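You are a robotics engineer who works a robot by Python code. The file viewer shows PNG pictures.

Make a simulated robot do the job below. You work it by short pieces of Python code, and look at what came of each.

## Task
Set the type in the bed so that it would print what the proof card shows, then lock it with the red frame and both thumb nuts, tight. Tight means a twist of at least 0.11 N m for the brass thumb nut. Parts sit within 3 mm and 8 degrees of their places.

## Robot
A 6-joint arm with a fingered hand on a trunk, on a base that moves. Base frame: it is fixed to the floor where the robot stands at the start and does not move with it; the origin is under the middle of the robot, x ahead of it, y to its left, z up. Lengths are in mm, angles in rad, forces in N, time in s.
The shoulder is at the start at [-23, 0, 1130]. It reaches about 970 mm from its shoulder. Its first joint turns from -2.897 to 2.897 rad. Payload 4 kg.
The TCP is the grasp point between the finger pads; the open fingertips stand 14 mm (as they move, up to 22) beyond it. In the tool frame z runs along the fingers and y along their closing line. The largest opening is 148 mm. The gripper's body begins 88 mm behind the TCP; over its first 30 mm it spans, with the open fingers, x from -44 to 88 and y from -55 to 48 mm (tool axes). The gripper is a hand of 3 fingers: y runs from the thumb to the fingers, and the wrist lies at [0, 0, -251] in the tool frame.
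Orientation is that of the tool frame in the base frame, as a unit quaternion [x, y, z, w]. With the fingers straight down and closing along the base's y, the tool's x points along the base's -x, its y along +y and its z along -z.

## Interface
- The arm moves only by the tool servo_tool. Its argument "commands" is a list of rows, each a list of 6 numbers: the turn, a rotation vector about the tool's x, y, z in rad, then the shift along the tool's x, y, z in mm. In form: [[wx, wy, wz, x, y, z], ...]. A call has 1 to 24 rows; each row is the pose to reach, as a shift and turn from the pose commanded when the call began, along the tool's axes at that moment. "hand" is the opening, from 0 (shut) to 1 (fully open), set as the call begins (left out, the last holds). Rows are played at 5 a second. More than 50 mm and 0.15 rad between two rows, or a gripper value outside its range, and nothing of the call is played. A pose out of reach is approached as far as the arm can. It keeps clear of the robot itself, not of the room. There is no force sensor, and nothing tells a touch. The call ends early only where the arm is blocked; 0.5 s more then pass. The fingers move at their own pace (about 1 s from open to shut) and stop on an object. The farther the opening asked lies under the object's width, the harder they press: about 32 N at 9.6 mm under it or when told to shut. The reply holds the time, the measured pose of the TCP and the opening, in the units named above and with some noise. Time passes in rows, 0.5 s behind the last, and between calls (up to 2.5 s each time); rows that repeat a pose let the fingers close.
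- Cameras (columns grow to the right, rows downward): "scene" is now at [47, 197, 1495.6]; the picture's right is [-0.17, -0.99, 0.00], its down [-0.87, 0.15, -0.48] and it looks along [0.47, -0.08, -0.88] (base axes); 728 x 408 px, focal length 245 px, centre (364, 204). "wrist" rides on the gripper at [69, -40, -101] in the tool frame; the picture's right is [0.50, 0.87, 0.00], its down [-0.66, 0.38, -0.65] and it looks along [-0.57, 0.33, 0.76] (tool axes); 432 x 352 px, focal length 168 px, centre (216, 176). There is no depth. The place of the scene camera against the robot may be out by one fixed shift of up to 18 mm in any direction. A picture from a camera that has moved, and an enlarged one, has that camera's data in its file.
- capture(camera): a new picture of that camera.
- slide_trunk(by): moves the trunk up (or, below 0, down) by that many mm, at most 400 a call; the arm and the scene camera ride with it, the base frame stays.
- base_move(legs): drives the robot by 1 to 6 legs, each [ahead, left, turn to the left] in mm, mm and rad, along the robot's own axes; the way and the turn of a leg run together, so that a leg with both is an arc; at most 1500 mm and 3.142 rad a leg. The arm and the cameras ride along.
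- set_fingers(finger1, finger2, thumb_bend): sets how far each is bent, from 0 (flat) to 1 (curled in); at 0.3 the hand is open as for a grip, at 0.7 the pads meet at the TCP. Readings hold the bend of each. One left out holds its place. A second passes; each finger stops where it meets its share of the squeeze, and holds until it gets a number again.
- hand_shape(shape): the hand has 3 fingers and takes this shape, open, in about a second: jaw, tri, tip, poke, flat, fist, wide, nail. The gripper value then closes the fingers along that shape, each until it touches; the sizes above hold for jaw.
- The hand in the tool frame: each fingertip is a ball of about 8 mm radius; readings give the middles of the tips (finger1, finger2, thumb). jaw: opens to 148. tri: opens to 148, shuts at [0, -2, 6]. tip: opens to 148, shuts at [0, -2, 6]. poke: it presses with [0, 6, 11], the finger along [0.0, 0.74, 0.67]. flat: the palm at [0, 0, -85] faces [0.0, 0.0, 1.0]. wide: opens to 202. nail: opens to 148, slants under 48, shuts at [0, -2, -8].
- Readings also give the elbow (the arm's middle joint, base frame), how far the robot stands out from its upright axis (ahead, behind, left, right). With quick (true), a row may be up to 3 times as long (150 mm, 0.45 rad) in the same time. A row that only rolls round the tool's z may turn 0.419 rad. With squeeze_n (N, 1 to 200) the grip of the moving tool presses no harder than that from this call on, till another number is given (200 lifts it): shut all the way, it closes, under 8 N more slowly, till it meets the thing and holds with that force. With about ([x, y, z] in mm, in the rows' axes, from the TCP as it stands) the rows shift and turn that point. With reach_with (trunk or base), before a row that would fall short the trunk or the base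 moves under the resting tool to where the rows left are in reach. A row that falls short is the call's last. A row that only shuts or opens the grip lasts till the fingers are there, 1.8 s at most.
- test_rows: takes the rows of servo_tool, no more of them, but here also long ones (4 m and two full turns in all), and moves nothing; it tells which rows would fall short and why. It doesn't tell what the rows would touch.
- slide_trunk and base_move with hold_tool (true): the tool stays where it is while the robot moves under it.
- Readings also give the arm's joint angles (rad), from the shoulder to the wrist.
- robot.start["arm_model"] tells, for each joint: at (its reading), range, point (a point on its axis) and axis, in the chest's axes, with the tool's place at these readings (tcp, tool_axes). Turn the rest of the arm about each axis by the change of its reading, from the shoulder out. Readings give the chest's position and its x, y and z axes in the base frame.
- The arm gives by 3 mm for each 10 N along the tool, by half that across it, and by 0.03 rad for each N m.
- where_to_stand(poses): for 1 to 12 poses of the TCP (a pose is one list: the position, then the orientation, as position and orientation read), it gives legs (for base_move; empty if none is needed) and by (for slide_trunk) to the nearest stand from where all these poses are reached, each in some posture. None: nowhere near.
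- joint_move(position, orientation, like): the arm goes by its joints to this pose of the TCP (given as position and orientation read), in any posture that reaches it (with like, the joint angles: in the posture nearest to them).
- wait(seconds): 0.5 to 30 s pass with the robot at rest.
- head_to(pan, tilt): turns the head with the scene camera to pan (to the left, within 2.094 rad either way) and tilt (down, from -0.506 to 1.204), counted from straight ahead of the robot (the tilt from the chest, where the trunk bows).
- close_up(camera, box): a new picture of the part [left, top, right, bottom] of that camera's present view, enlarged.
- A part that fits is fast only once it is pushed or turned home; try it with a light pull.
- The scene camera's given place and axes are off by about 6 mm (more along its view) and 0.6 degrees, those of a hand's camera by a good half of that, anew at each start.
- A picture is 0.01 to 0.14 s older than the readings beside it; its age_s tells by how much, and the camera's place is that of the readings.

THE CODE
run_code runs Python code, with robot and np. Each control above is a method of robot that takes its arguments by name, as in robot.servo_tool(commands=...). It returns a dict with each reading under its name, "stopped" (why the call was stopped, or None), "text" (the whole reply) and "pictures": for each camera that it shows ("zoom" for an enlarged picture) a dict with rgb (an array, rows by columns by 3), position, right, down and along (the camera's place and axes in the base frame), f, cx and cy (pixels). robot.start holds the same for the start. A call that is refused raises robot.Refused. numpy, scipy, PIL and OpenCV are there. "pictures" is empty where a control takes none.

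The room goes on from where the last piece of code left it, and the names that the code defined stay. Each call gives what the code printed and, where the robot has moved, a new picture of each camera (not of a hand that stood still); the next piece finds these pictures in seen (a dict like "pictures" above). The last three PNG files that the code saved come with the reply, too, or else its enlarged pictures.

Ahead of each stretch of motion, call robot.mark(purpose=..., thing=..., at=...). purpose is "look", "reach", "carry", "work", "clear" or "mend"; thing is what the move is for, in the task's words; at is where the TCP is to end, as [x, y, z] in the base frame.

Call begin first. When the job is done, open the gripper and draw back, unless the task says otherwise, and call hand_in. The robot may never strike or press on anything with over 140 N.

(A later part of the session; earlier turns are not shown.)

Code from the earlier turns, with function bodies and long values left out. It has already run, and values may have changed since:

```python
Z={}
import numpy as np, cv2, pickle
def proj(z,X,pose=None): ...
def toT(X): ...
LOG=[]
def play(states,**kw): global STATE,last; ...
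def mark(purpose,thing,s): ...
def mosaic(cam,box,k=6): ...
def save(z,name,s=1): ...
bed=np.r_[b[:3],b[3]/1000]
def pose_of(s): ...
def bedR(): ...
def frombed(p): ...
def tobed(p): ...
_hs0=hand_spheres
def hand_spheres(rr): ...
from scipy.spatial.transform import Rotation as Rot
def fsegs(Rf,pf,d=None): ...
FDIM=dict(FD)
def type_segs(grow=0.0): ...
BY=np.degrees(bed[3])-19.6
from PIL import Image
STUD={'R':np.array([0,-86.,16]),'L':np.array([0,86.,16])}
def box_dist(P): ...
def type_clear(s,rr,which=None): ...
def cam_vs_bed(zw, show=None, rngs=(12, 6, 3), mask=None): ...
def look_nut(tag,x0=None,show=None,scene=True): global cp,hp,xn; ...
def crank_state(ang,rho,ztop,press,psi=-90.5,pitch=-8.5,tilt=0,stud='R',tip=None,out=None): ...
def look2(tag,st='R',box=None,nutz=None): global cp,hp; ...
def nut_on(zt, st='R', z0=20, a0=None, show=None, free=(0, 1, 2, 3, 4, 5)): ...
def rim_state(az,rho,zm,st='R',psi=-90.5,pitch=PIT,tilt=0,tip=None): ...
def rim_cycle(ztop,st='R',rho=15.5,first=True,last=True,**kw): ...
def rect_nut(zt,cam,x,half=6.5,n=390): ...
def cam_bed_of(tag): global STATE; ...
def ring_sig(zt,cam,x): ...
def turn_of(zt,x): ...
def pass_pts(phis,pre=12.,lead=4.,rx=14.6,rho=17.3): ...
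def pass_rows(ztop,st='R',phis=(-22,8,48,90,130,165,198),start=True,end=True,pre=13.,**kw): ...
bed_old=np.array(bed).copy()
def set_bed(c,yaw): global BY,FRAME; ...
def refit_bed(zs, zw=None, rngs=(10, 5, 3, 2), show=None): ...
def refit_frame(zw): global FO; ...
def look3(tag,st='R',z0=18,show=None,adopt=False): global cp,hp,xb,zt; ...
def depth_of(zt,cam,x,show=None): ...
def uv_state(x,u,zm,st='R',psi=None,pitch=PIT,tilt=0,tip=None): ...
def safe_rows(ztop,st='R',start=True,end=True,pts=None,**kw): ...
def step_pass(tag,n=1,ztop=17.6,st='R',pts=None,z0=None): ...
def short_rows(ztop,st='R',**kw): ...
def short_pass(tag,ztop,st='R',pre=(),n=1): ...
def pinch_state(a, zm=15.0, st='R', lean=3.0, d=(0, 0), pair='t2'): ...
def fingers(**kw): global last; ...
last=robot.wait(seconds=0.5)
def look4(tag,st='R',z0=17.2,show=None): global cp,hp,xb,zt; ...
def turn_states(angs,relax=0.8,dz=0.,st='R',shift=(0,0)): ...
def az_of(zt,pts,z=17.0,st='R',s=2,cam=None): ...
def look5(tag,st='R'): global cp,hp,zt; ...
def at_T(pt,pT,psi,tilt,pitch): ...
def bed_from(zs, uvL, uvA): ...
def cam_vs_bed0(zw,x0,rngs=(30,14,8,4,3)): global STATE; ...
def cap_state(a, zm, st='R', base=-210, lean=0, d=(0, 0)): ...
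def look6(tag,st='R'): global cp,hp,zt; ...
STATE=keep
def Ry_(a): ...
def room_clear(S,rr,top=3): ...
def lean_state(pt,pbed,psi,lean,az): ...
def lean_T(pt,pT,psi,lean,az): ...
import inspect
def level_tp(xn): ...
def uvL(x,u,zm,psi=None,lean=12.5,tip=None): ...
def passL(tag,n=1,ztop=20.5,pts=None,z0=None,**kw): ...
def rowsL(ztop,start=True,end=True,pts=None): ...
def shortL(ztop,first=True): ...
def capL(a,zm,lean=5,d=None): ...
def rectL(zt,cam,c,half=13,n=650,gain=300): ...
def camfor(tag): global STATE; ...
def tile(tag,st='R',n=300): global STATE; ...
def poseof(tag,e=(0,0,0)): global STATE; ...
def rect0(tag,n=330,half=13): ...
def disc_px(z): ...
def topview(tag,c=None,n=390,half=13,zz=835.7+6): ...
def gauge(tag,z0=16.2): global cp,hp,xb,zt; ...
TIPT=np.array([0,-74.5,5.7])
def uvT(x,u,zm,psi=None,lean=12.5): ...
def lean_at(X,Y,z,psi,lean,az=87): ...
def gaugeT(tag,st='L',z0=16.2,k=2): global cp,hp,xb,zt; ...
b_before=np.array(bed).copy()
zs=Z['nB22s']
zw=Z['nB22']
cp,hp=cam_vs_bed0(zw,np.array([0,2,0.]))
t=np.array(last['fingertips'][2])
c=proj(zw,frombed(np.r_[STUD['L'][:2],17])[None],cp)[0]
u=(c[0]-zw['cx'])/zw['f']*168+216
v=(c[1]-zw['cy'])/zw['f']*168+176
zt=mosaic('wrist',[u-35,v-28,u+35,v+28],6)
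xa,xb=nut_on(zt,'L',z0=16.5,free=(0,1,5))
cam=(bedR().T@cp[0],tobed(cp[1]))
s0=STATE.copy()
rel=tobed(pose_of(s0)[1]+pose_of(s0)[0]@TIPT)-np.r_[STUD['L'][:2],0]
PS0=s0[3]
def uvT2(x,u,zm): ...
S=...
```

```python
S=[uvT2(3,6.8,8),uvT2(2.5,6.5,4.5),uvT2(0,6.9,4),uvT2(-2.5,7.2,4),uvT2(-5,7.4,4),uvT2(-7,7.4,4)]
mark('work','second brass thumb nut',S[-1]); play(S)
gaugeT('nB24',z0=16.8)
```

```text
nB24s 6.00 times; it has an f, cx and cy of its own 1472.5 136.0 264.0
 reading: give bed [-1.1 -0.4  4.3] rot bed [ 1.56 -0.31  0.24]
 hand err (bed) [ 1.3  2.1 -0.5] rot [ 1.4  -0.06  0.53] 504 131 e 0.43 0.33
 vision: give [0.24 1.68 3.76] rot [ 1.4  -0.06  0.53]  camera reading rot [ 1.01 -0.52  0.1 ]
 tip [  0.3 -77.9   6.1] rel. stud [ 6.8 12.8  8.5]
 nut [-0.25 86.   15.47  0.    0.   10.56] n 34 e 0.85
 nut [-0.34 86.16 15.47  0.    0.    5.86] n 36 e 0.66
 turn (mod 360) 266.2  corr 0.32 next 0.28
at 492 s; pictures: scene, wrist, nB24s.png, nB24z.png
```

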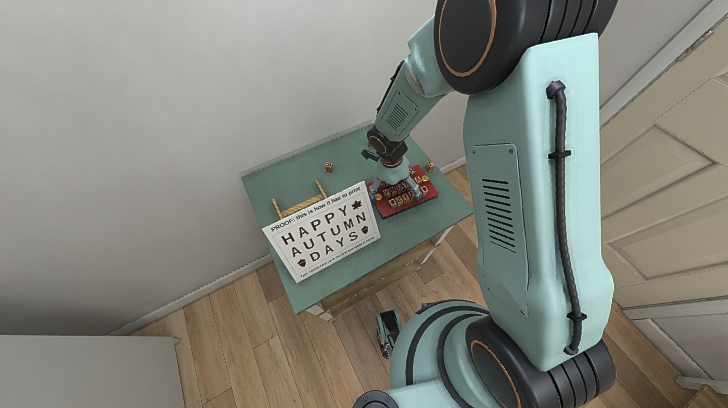

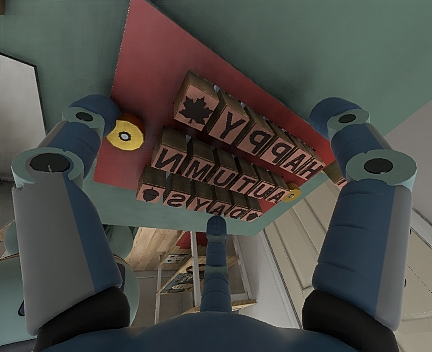

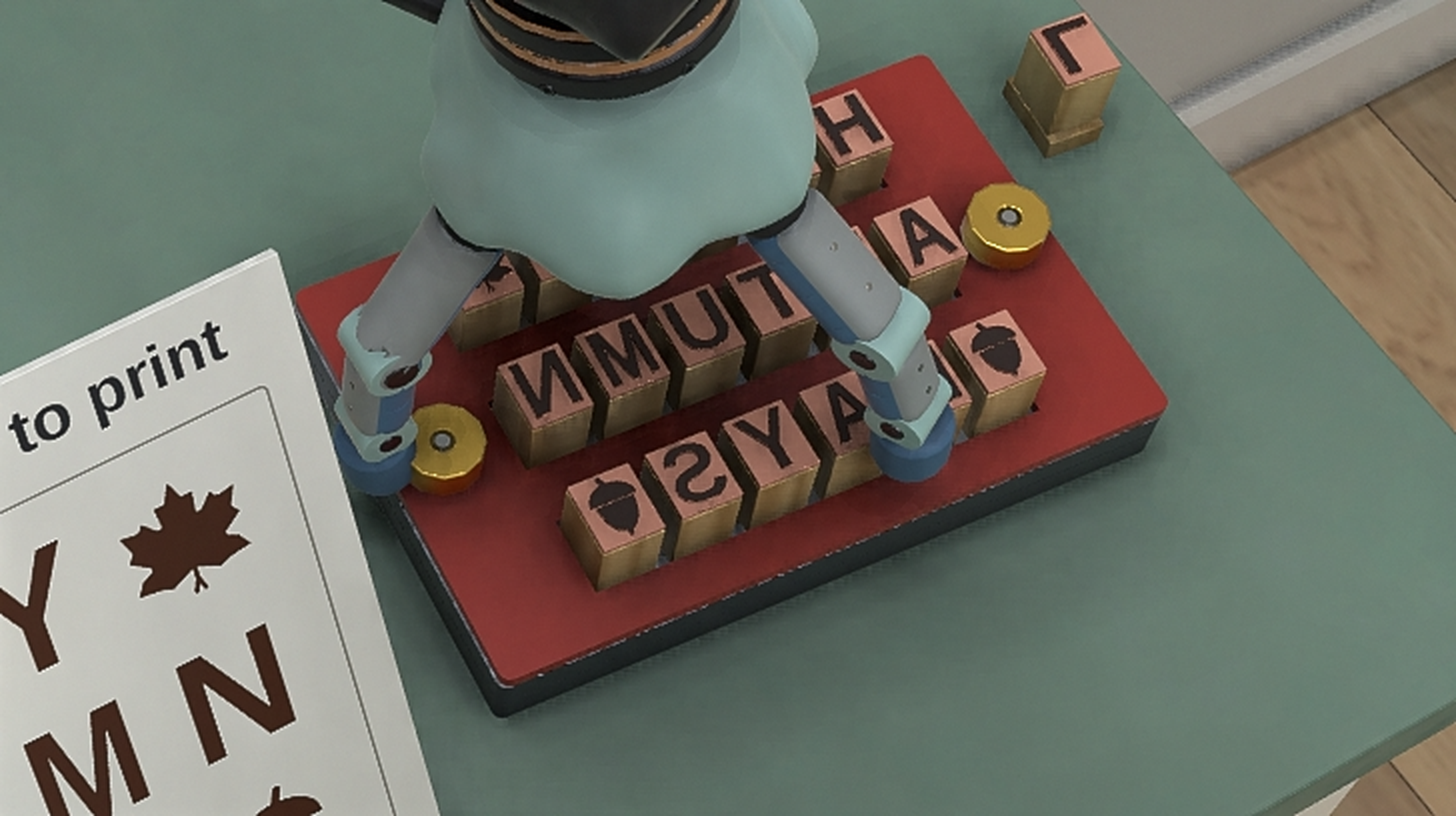

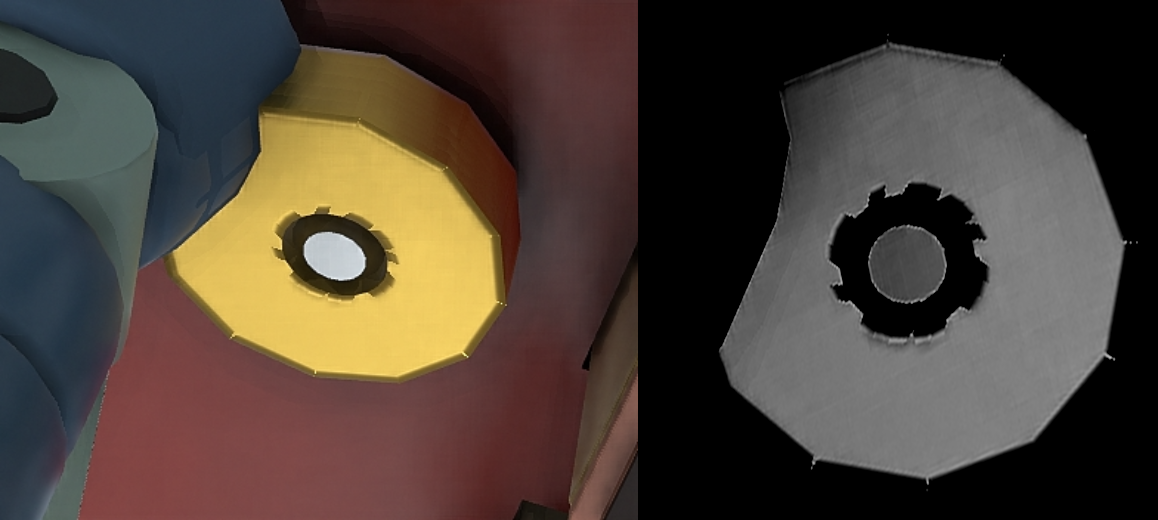

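```python
b_keep=np.array(bed).copy(); S_keep=STATE.copy()
try:
    bed_from(Z['rm10s'],(367,487),(882,335))
    for t in ('rm10','rm11','rm12','rm13','rm14','pn0','pn4'):
        STATE=Z[t]['state'].copy(); print(t)
        cp,hp=cam_vs_bed(Z[t],rngs=(22,14,8,4,3)); zt=Z[t+'z']
        xa,xb=nut_on(zt,'R',z0=17); turn_of(zt,xb); depth_of(zt,(bedR().T@cp[0],tobed(cp[1])),xb)
finally:
    set_bed(b_keep[:2],b_keep[3]); STATE=S_keep
print(bed,STATE)
```

```text
bed moved [ 1.21 -0.05  0.62] now T [ 397.04 -104.65] yaw -11.81 360 237 e 0.21 | from the start 22.3 mm -11.3 deg
rm10
 hand err (bed) [-0.64 -0.46  1.37] rot [-0.09  0.27  0.19] 492 176 e 0.27 0.20
 nut [ -0.25 -85.9   18.3    0.     0.    25.2 ] n 43 e 0.30
 nut [ -0.29 -85.77  18.4   -0.68   0.07  25.12] n 45 e 0.06
 turn (mod 360) 216.9  corr 0.63 next 0.30
 bore [ -0.33 -85.8    3.34] disc [  0.26 -85.9    1.99] view [-0.41  0.06] -> stud depth 0.96
rm11
 hand err (bed) [-1.06  1.85  0.35] rot [-0.09  0.28  0.18] 487 178 e 0.28 0.21
 nut [ -0.25 -85.9   17.81   0.     0.     6.81] n 44 e 0.68
 nut [ -0.3  -85.77  17.97  -0.17   0.15   7.04] n 50 e 0.08
 turn (mod 360) 355.0  corr 0.90 next 0.27
 bore [ -0.34 -85.79   3.34] disc [  0.23 -85.9    1.99] view [-0.42  0.08] -> stud depth 0.59
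rm12
 hand err (bed) [ 0.31 -1.29  0.19] rot [-0.09  0.28  0.2 ] 484 180 e 0.27 0.20
 nut [ -0.25 -85.9   17.5    0.     0.    21.37] n 43 e 0.26
 nut [ -0.28 -85.78  17.61  -0.52   0.15  21.3 ] n 43 e 0.08
 turn (mod 360) 130.7  corr 0.54 next 0.47
 bore [ -0.33 -85.81   3.34] disc [  0.24 -85.89   1.99] view [-0.41  0.06] -> stud depth 0.22
rm13
 hand err (bed) [-0.57 -1.48 -0.58] rot [-0.02  0.27  0.18] 475 206 e 0.26 0.18
 nut [ -0.25 -85.9   17.21   0.     0.    27.87] n 49 e 0.13
 nut [ -0.33 -85.89  17.38  -0.08   0.01  27.93] n 49 e 0.06
 turn (mod 360) 214.1  corr 0.57 next 0.31
 bore [ -0.36 -85.9    3.34] disc [  0.27 -85.88   1.99] view [-0.46 -0.02] -> stud depth 0.01
rm14
 hand err (bed) [-1.42 -0.68 -0.57] rot [-0.01  0.28  0.14] 477 204 e 0.26 0.20
 nut [ -0.25 -85.9   17.13   0.     0.    23.57] n 54 e 0.09
 nut [ -0.31 -85.89  17.26  -0.1    0.09  23.6 ] n 54 e 0.06
 turn (mod 360) 278.4  corr 0.57 next 0.51
 bore [ -0.35 -85.89   3.34] disc [  0.28 -85.88   1.99] view [-0.47 -0.01] -> stud depth -0.09
pn0
 hand err (bed) [0.06 0.44 0.8 ] rot [0.07 0.1  0.07] 433 140 e 0.27 0.22
 nut [ -0.25 -85.9   16.84   0.     0.    24.09] n 55 e 0.23
 nut [ -0.42 -85.87  17.06  -0.2    0.06  24.12] n 56 e 0.19
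 turn (mod 360) 277.9  corr 0.37 next 0.31
 bore [ -0.48 -85.87   3.34] disc [  0.44 -85.88   1.99] view [-0.78  0.  ] -> stud depth -0.13
pn4
 hand err (bed) [-0.12  0.54  1.7 ] rot [0.05 0.18 0.09] 407 130 e 0.33 0.21
 nut [ -0.25 -85.9   16.76   0.     0.    22.09] n 53 e 0.26
 nut [ -0.15 -85.75  16.77  -0.91   0.71  21.13] n 53 e 0.36
 turn (mod 360) 310.9  corr 0.48 next 0.39
 bore [ -0.27 -85.78   3.36] disc [  0.49 -85.91   1.99] view [-0.77  0.13] -> stud depth -0.22
[428.86  15.2  819.64   0.26] [ 419.77 -108.42  845.33 -273.06    0.    -12.5 ]
at 492 s; pictures: none, as the robot has not moved
```

```python
S=[uvT2(-7,13,13),uvT2(-6,17,24),uvT2(-1,12,28.5),uvT2(3.5,8.8,27.5),uvT2(3.5,8.5,23),uvT2(3.5,7.4,17),uvT2(3.5,6.2,11),uvT2(3.5,5.2,6),uvT2(3,4.8,3),uvT2(0.5,4.9,2.5),uvT2(-1.5,4.9,2.5),uvT2(-3,4.8,2.5)]
mark('work','second brass thumb nut',S[-1]); play(S,hand=0.66,squeeze_n=28)
gaugeT('nB25',z0=16.8)
```

```text
nB25s 6.00 times; it has an f, cx and cy of its own 1472.5 136.0 264.0
 reading: give bed [-1.  -3.3 13.6] rot bed [ 3.49 -1.74 -1.24]
 hand err (bed) [-0.68  0.55 -0.04] rot [ 3.41 -1.51 -0.98] 507 114 e 0.35 0.30
 vision: give [-1.67 -2.74 13.53] rot [ 3.41 -1.51 -0.98]  camera reading rot [ 3.1  -2.11 -1.36]
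 tip [  0.1 -79.8   5.3] rel. stud [ 3.1  8.5 19.8]
 nut [-0.25 86.   15.73  0.    0.   -0.3 ] n 37 e 0.60
 nut [-0.15 85.59 15.73  0.    0.    2.49] n 42 e 0.35
 turn (mod 360) 239.5  corr 0.59 next 0.39
at 495 s; pictures: scene, wrist, nB25s.png, nB25z.png
```

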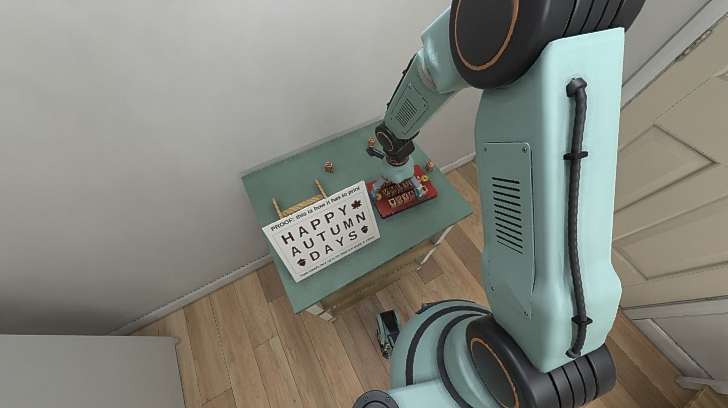

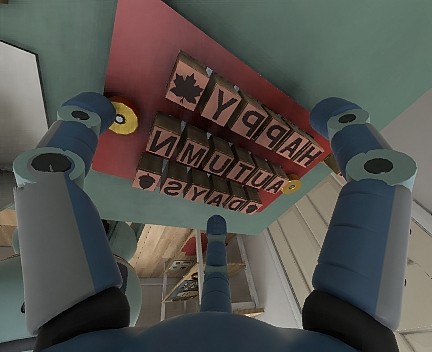

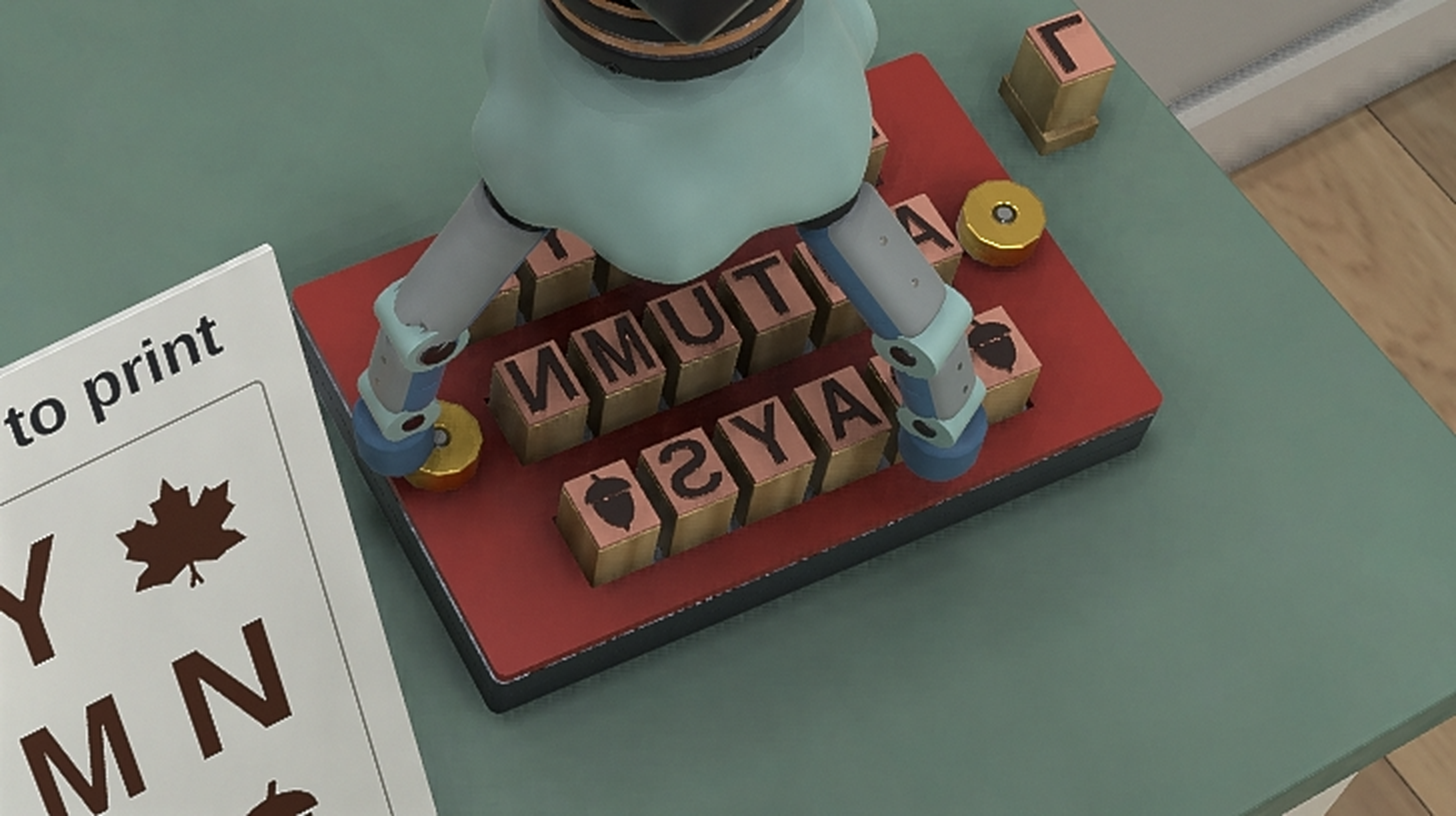

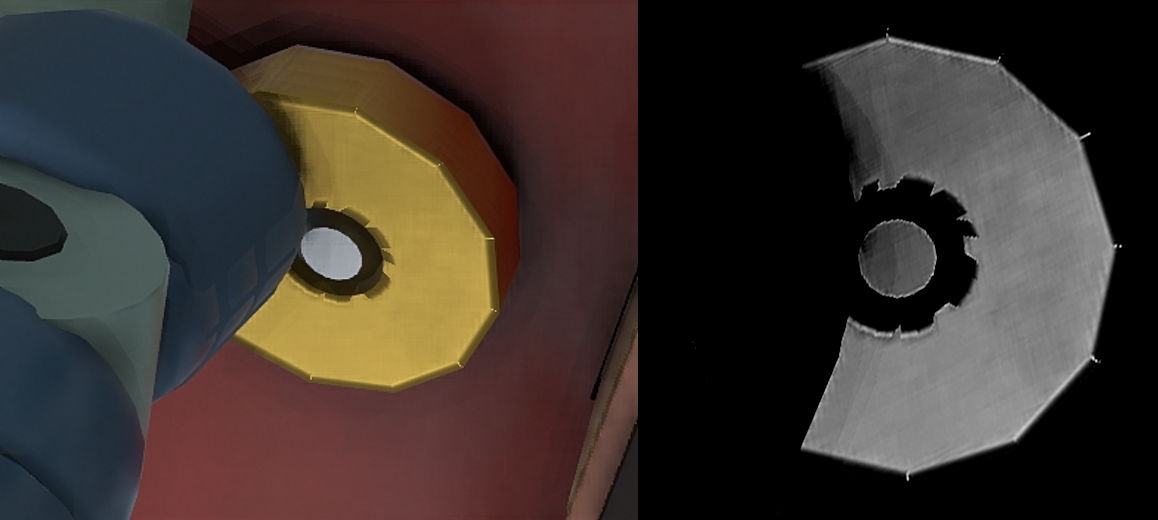

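```python
for s,r in LOG[-7:]:
    o=Rot.from_quat(r['orientation']).as_matrix(); Rc,pc=pose_of(s)
    print(np.round(s[:3],1).tolist(),r['joint angles'],'rot bed',np.round(np.degrees(Rot.from_matrix(o@Rc.T).as_rotvec())@bedR(),2),'rot tool',np.round(np.degrees(Rot.from_matrix(Rc.T@o).as_rotvec()),2),'give tool',np.round(Rc.T@(np.array(r['position'])-pc),1),r['chest axes'][2],r['fingertips'])
am=robot.start['arm_model']; print(am)
print([np.round(tobed(hp[1]+hp[0]@np.array(t)),1) for t in last['fingertips']])
save(Z['nB25'],'w25')
```

```text
[416.4, -94.6, 855.0] [-0.232, 0.555, 0.0, 2.023, -0.536, 0.496, -2.152] rot bed [0.03 0.   0.02] rot tool [-0.01 -0.02 -0.02] give tool [ 0.4 -1.1 -0.3] [0.1275, 0.0001, 0.9918] [[64.9, 38.2, 5.9], [-62.0, 27.7, 6.6], [-0.8, -74.0, 6.2]]
[403.0, -78.1, 871.9] [-0.267, 0.494, 0.0, 2.089, -0.557, 0.494, 2.047] rot bed [-0.03 -0.04 -0.  ] rot tool [-0.03  0.03  0.01] give tool [-0.2  1.1  0.2] [0.1272, 0.0, 0.9919] [[64.9, 38.2, 5.9], [-64.2, 38.2, 6.4], [-0.8, -74.0, 6.2]]
[416.3, -94.1, 856.1] [-0.237, 0.55, 0.0, 2.037, -0.552, 0.482, 2.005] rot bed [0.09 0.12 0.45] rot tool [ 0.09 -0.01 -0.47] give tool [-1.7 -2.1 -1. ] [0.1269, 0.0006, 0.9919] [[64.9, 38.2, 5.9], [-64.2, 38.2, 6.4], [-0.4, -77.7, 4.6]]
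[420.9, -102.4, 856.1] [-0.216, 0.557, 0.0, 2.016, -0.536, 0.485, 1.974] rot bed [ 0.31 -0.05  0.23] rot tool [ 0.31  0.11 -0.21] give tool [-0.3 -2.2  0.2] [0.1271, 0.0008, 0.9919] [[64.9, 38.2, 5.9], [-64.2, 38.2, 6.4], [-0.2, -75.9, 5.9]]
[409.8, -107.8, 852.8] [-0.182, 0.531, 0.0, 2.054, -0.48, 0.447, 1.897] rot bed [ 2.22 -0.51  0.15] rot tool [ 2.21  0.6  -0.02] give tool [ 0.3  1.2 -6.4] [0.1259, -0.0005, 0.992] [[64.9, 38.2, 5.9], [-64.2, 38.2, 6.4], [0.0, -73.3, 4.9]]
[419.8, -108.4, 845.3] [-0.187, 0.569, 0.0, 2.018, -0.501, 0.452, 1.918] rot bed [ 1.56 -0.31  0.24] rot tool [ 1.55  0.4  -0.16] give tool [-1.1  1.3 -4.1] [0.1267, -0.0001, 0.9919] [[64.9, 38.2, 5.9], [-64.2, 38.2, 6.4], [0.3, -77.9, 6.1]]
[415.6, -110.7, 843.8] [-0.155, 0.539, 0.0, 2.042, -0.435, 0.422, 1.855] rot bed [ 3.49 -1.74 -1.24] rot tool [3.44 1.53 1.61] give tool [ -1.1   6.1 -12.5] [0.1245, -0.0007, 0.9922] [[64.9, 38.2, 5.9], [-64.2, 38.2, 6.4], [0.1, -79.8, 5.3]]
{'at': [0.61785, 0.12008, 0.0, 1.92475, 0.08831, 0.99414, -2.23315], 'range': [[-2.86234, 2.86234], [-1.46608, 2.05949], [0.0, 0.0], [0.03491, 2.56563], [-2.86234, 2.86234], [-2.00713, 2.00713], [-3.00197, 3.00197]], 'point': [[30.0, 0.0, -167.5], [30.0, 0.0, 0.0], [41.0, -7.8, 111.5], [97.3, -47.8, 367.2], [191.7, -114.9, 350.5], [362.1, -236.0, 243.3], [371.0, -236.0, 173.8]], 'axis': [[0.0, 0.0, -1.0], [0.5793, 0.8151, 0.0], [0.0, 0.0, 0.0], [0.5793, 0.8151, 0.0], [0.7253, -0.5155, -0.4563], [0.6099, 0.7886, 0.0784], [0.1276, 0.0, -0.9918]], 'slides': [False, False, False, False, False, False, False], 'tcp': [394.1, -236.0, -5.4], 'tool_axes': [[-0.9918, -0.0001, -0.1276], [-0.0001, 1.0, -0.0001], [0.1276, 0.0, -0.9918]]}
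[array([ 68.5, -21.3,  39.7]), array([-60.5, -22.9,  35.7]), array([ 2.9, 94.5, 19.8])]
at 495 s; pictures: w25.png
```

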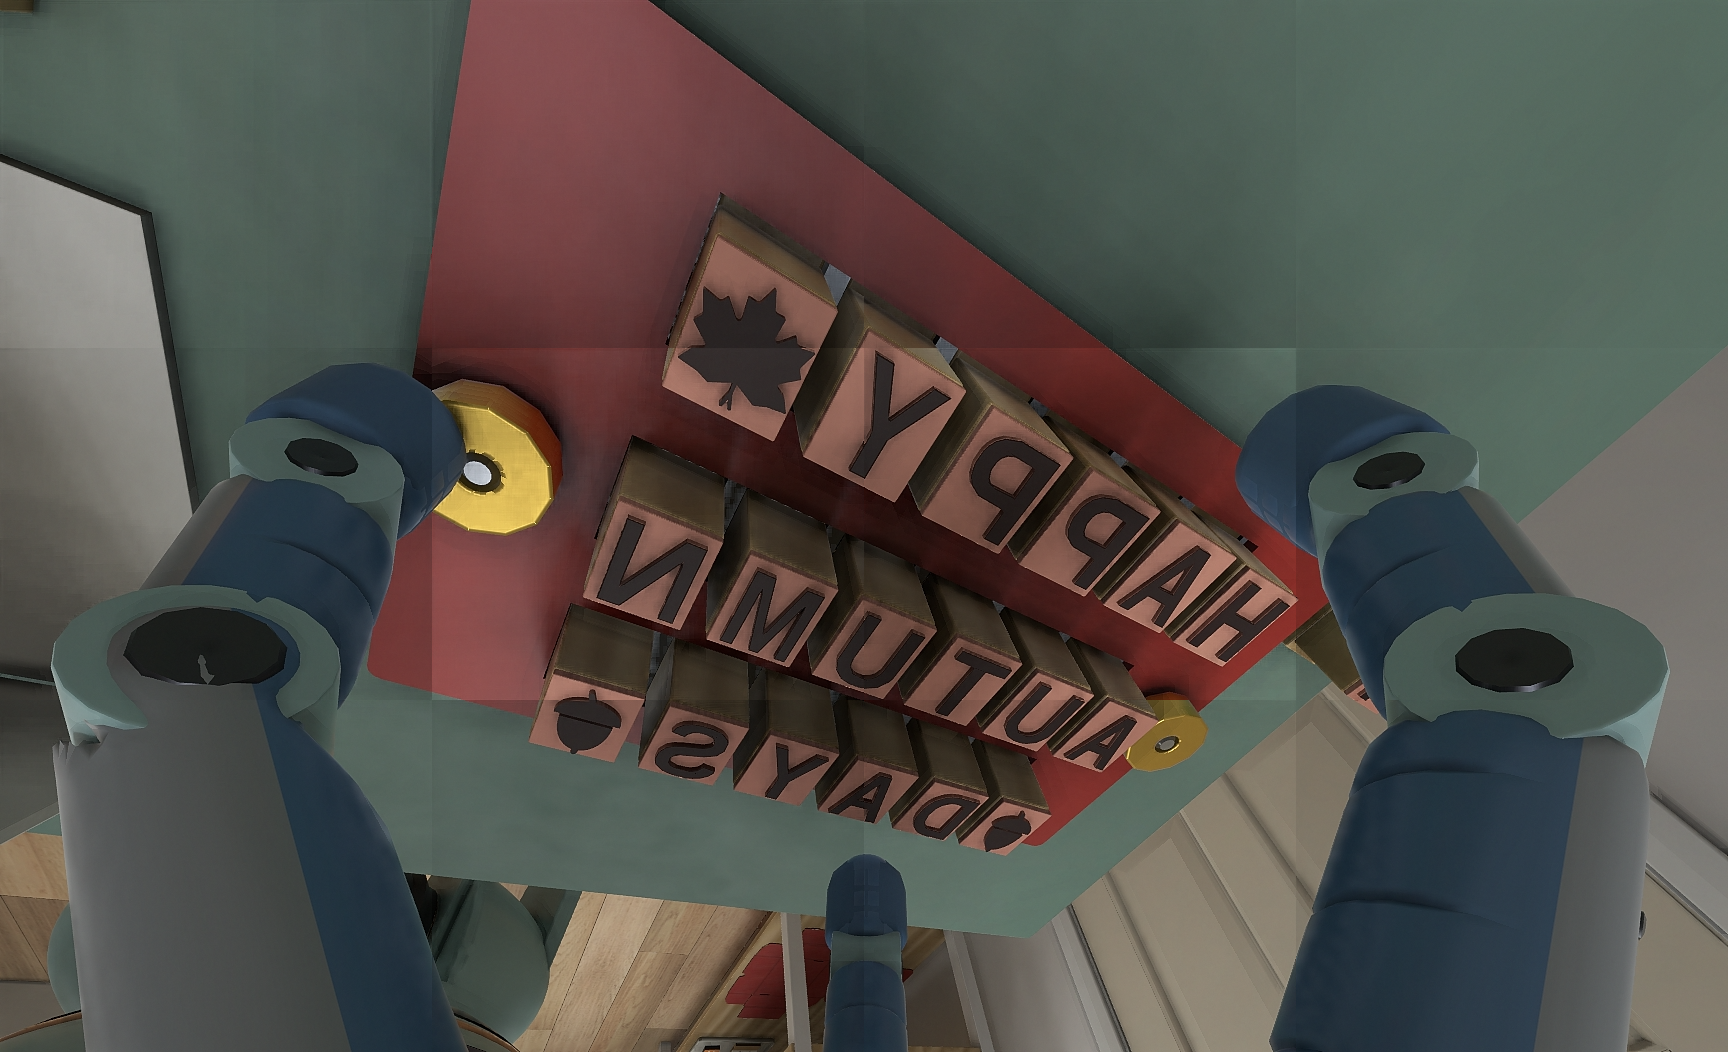

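```python
S=[uvT2(-4,4.6,3.5),uvT2(-5.5,4.2,4),uvT2(-7.3,3.7,4),uvT2(-9,3.1,4)]
mark('work','second brass thumb nut',S[-1]); play(S,hand=0.66,squeeze_n=200)
gaugeT('nB26',z0=16.8)
r=last; Rc,pc=pose_of(STATE); o=Rot.from_quat(r['orientation']).as_matrix(); print('rot tool',np.round(np.degrees(Rot.from_matrix(Rc.T@o).as_rotvec()),2),'give tool',np.round(Rc.T@(np.array(r['position'])-pc),1))
```

```text
nB26s 6.00 times; it has an f, cx and cy of its own 1472.5 136.0 264.0
 reading: give bed [ 0.1 -0.8 12.1] rot bed [ 3.54 -1.35 -0.83]
 hand err (bed) [-0.52  1.74  0.29] rot [ 3.44 -1.22 -0.55] 511 129 e 0.38 0.28
 vision: give [-0.47  0.97 12.35] rot [ 3.44 -1.22 -0.55]  camera reading rot [ 3.24 -1.8  -0.98]
 tip [ -0.6 -73.6   6.3] rel. stud [ 9.1  4.3 20.2]
 nut [-0.25 86.   15.88  0.    0.    1.02] n 27 e 0.48
 nut [-0.1  85.53 15.88  0.    0.    2.29] n 28 e 0.20
 turn (mod 360) 239.7  corr 0.39 next 0.18
rot tool [3.5  1.24 1.12] give tool [  0.    3.4 -11.6]
at 496 s; pictures: scene, wrist, nB26s.png, nB26z.png
```

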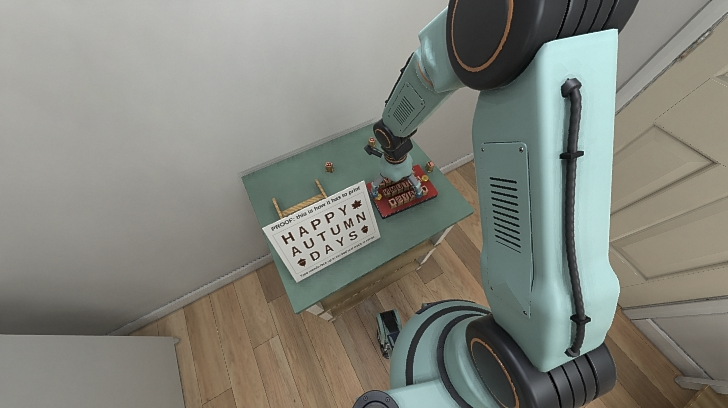

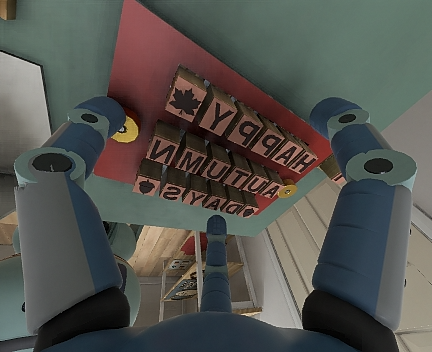

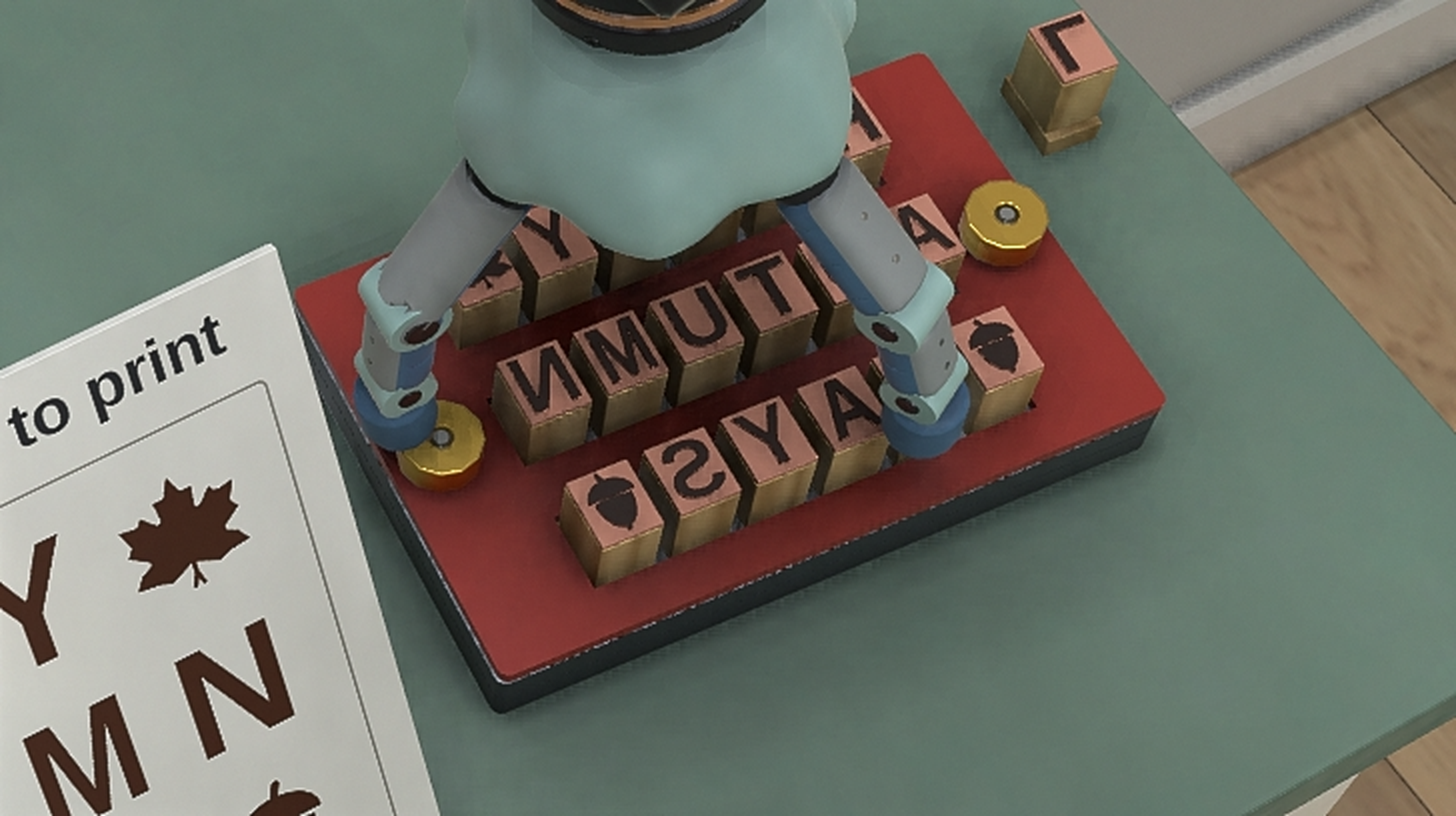

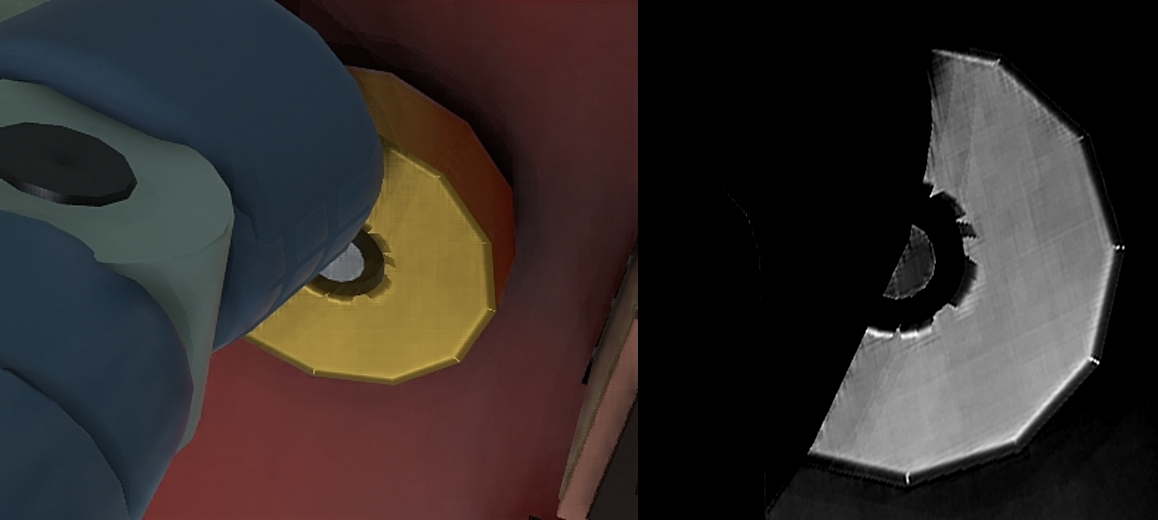

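```python
print(FDIM); 
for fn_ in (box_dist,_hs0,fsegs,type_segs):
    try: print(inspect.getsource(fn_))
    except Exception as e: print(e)
print(np.round(hand_spheres((68,68,68))[14:21],1))
print([(round(float(np.hypot(*r['fingertips'][2][:2])),1),r['bend'][2],r['shape']) for s,r in LOG[100:] if r['shape'] in('fingers','wide')][::3])
```

```text
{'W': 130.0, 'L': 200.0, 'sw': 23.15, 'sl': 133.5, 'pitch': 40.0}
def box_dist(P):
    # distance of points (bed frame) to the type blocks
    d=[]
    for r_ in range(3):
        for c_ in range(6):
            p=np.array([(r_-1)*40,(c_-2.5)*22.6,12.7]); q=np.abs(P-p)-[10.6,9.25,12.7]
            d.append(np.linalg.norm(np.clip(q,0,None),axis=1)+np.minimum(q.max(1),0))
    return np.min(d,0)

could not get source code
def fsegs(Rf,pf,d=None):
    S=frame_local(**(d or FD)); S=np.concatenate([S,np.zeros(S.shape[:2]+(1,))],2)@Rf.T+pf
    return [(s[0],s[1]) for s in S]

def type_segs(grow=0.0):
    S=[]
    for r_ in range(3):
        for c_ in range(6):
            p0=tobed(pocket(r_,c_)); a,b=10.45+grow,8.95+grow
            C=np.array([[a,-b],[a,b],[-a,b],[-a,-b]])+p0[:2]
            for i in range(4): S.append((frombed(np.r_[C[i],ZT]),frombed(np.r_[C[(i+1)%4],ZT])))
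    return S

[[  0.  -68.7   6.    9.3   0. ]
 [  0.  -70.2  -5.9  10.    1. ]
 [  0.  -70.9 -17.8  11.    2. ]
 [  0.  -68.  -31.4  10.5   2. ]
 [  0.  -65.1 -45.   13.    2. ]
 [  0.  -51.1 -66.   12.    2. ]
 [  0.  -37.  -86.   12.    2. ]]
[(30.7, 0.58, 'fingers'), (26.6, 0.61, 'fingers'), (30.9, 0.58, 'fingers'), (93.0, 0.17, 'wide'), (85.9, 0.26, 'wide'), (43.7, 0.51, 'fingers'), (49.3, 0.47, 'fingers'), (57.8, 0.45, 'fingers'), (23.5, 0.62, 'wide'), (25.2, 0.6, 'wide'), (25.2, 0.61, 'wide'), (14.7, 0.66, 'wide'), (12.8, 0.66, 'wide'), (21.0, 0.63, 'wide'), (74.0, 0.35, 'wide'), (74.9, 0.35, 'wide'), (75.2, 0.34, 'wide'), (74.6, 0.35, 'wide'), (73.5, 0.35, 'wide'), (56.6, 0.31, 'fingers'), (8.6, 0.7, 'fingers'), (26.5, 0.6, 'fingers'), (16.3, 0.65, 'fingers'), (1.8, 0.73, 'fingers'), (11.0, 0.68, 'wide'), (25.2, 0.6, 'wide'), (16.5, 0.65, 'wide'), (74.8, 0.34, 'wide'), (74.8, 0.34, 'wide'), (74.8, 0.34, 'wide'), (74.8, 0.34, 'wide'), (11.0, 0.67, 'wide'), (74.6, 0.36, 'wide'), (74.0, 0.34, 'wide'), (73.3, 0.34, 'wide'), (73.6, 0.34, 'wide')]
at 496 s; pictures: none, as the robot has not moved
```

```python
print([(r['bend'],r['fingertips']) for s,r in LOG[100:123] if r['shape']=='fingers'][:12:2])
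PF=np.array([0,22.5,5.8])
def stand(z,dl,st='L',lean=10.5,ym=12.,xm=0.):
    sg=1 if st=='L' else -1
    psi=BY+(-270 if st=='L' else -90)-dl
    return lean_state(PF,[sg*xm,sg*ym,z],psi,lean,psi)
hv=stand(47,3.4); s0=STATE.copy()
S=[s0+[0,0,9,0,0,0],s0+[0,0,19,0,0,0],s0+(hv-s0)*0.5+[0,0,14,0,0,0],hv]
for s in S: print(np.round(s,1),np.round(tobed(pose_of(s)[1]+pose_of(s)[0]@TIPT)-np.r_[STUD['L'][:2],0],1),room_clear([s],(75,75,75),1),np.round(type_clear(s,(75,75,75))[0],1))
print(np.round(type_clear(hv,(45,45,74))[0],1),np.round(type_clear(hv,(60,60,74))[0],1),np.round(type_clear(stand(35,3.4),(45,45,74))[0],1))
mark('reach','second brass thumb nut',stand(32,3.4)); play(S)
fingers(finger1=0.5,finger2=0.5,thumb_bend=0.34)
print(last['fingertips'])
```

```text
[([0.65, 0.65, 0.58], [[13.9, 9.3, 6.4], [-14.8, 8.3, 6.0], [-0.2, -30.7, 5.3]]), ([0.69, 0.69, 0.61], [[6.6, 6.0, 6.0], [-6.6, 6.5, 6.4], [0.4, -26.6, 5.8]]), ([0.69, 0.69, 0.61], [[6.6, 6.0, 6.0], [-6.6, 6.5, 6.4], [0.4, -26.6, 5.8]]), ([0.65, 0.65, 0.58], [[14.4, 8.3, 5.9], [-15.3, 8.8, 6.6], [0.3, -30.9, 6.2]]), ([0.55, 0.55, 0.51], [[31.9, 18.7, 4.7], [-31.2, 17.3, 5.4], [1.2, -43.7, 5.6]]), ([0.54, 0.56, 0.47], [[33.5, 18.3, 2.6], [-30.3, 18.2, 4.6], [0.0, -49.3, 5.6]])]
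[ 421.4 -112.9  854.3 -273.1    0.   -12.5] [ 9.   3.1 13. ] [(46.7, 'E', 0, 16)] [20.   2.9 15.2]
[ 421.4 -112.9  864.3 -273.1    0.   -12.5] [ 9.   3.1 23. ] [(49.4, 'E', 0, 15)] [25.2 12.6 15.2]
[ 417.4 -103.8  870.8 -275.6    0.   -11.5] [ 7.4 12.2 30.7] [(43.7, 'E', 0, 14)] [24.9 19.7 24.6]
[ 413.4  -94.6  868.2 -278.2    0.   -10.5] [ 5.9 21.2 29.4] [(35.4, 'E', 0, 14)] [18.6 19.6 33.4]
[12.2 12.2 32.5] [13.6 13.7 32.5] [ 0.2  0.2 32.3]
 fingers [0.5, 0.5, 0.36] [(45.8, 5.8), (45.2, 5.0), (76.2, 5.9)] None
[[39.2, 23.6, 5.8], [-38.6, 23.5, 5.0], [-0.2, -76.2, 5.9]]
at 498 s; pictures: scene, wrist
```

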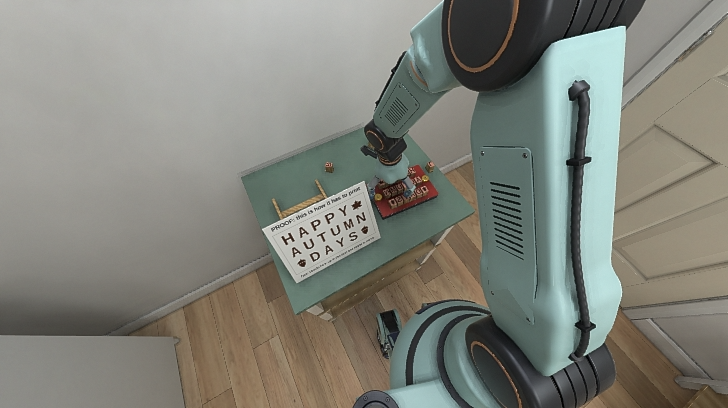

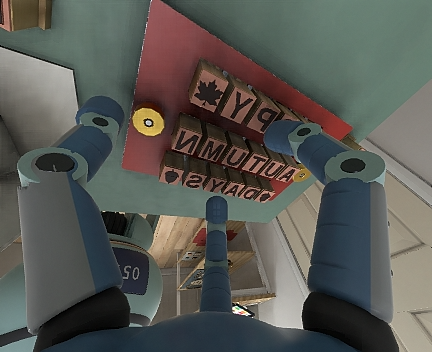

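```python
def tips_now(): print(' tips',[np.round(tobed(hp[1]+hp[0]@np.array(t)),1).tolist() for t in last['fingertips']])
gaugeT('nB27',z0=16.8); tips_now()
depth_of(zt,(bedR().T@cp[0],tobed(cp[1])),xb)
b_keep=np.array(bed).copy(); refit_bed(Z['nB27s'],rngs=(5,3,2)); cp,hp=cam_vs_bed(Z['nB27']); tips_now()
```

```text
nB27s 6.00 times; it has an f, cx and cy of its own 1472.5 136.0 264.0
 reading: give bed [-1.8 -1.7  0.8] rot bed [-0.12 -0.06  0.2 ]
 hand err (bed) [1.07 0.88 0.18] rot [-0.11 -0.03  0.48] 448 160 e 0.48 0.29
 vision: give [-0.71 -0.84  0.94] rot [-0.11 -0.03  0.48]  camera reading rot [-0.48 -0.49  0.02]
 tip [ -0.2 -76.2   5.9] rel. stud [ 4.5 22.  29.7]
 nut [-0.25 86.   16.19  0.    0.    2.6 ] n 59 e 0.95
 nut [-0.15 85.71 16.19  0.    0.    2.54] n 51 e 0.35
 turn (mod 360) 239.5  corr 0.74 next 0.44
 tips [[38.6, 8.1, 48.2], [-39.1, 12.3, 48.9], [4.2, 108.0, 29.7]]
 bore [-0.07 85.69  3.37] disc [-0.23 85.68  1.99] view [0.58 0.01] -> stud depth -0.07
 bed moved [ 0.01 -0.    0.05] now T [ 409.11 -129.55] yaw -4.71 311 210 e 0.18 | from the start 9.6 mm -4.2 deg
 hand err (bed) [-0.74 -0.85  0.94] rot [-0.11 -0.03  0.53] 448 160 e 0.45 0.28
 tips [[38.6, 8.1, 48.2], [-39.1, 12.3, 48.9], [4.2, 108.0, 29.7]]
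at 498 s; pictures: nB27s.png, nB27z.png
```

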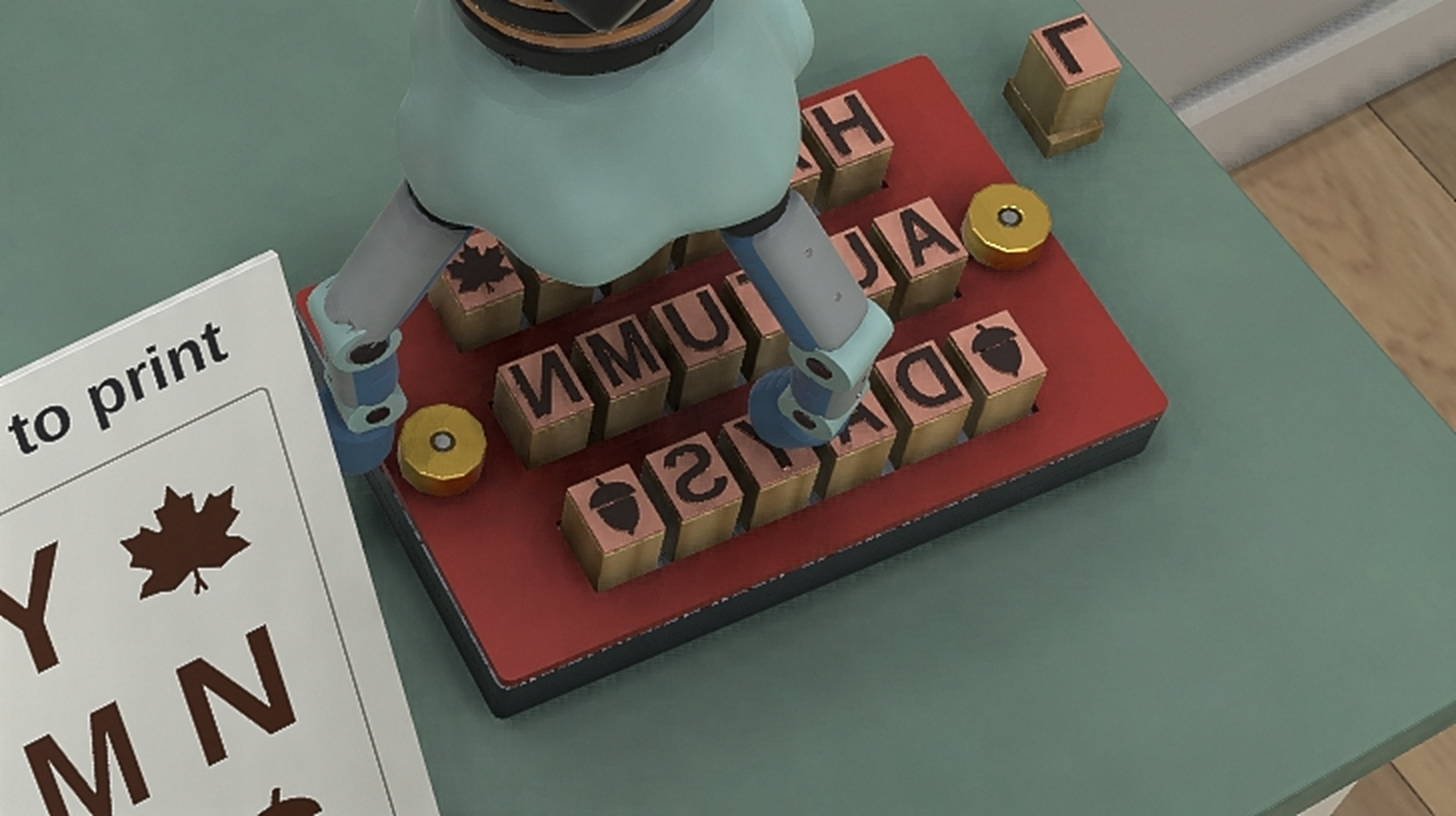

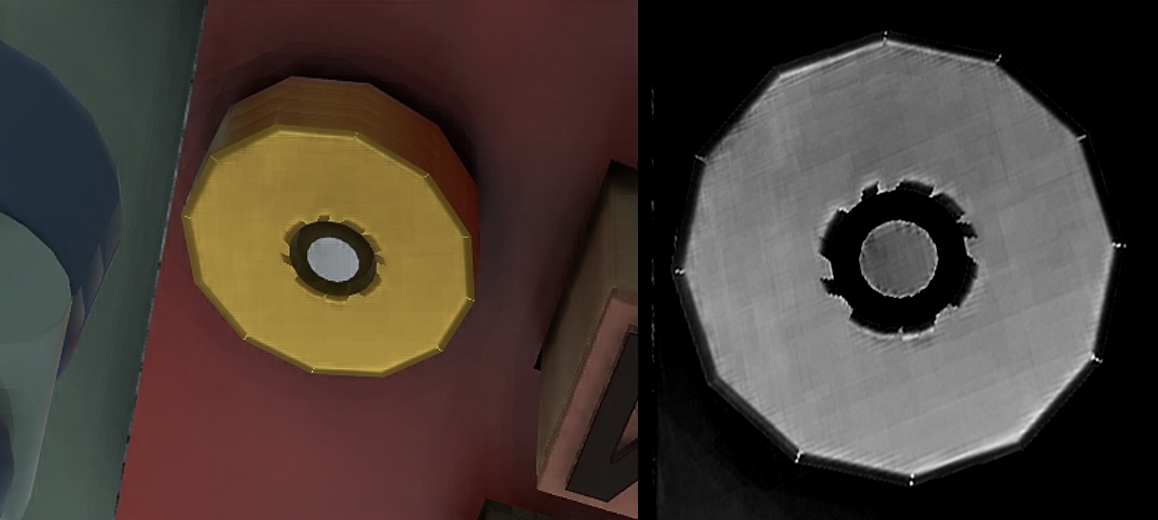

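```python
YM=14.0
S=[stand(z_,3.4,ym=YM+dy,xm=0.5) for z_,dy in ((40,0),(35,0),(30,-0.4),(25,-0.8),(21,-1.1),(19,-1.2))]
mark('work','type bed, held down for the second brass thumb nut',S[-1]); play(S)
gaugeT('nB28',z0=16.8); tips_now(); print(last['fingertips'])
```

```text
nB28s 6.00 times; it has an f, cx and cy of its own 1472.5 136.0 264.0
 reading: give bed [ 0.8  0.4 16.6] rot bed [-1.87 -0.03 -0.04]
 hand err (bed) [-0.63  1.16  0.71] rot [-1.85  0.04  0.47] 380 145 e 0.49 0.31
 vision: give [ 0.16  1.55 17.26] rot [-1.85  0.04  0.47]  camera reading rot [-2.27 -0.29 -0.2 ]
 tip [  0.8 -76.6   5.6] rel. stud [ 6.9 25.  16. ]
 nut [-0.25 86.   15.48  0.    0.    5.74] n 39 e 0.82
 nut [-0.55 85.72 15.48  0.    0.    3.27] n 42 e 1.16
 turn (mod 360) 238.8  corr 0.79 next 0.39
 tips [[39.6, 11.6, 36.3], [-37.5, 15.3, 36.2], [6.6, 111.0, 16.0]]
[[38.8, 23.0, 6.7], [-38.3, 23.3, 6.8], [0.8, -76.6, 5.6]]
at 500 s; pictures: scene, wrist, nB28s.png, nB28z.png
```

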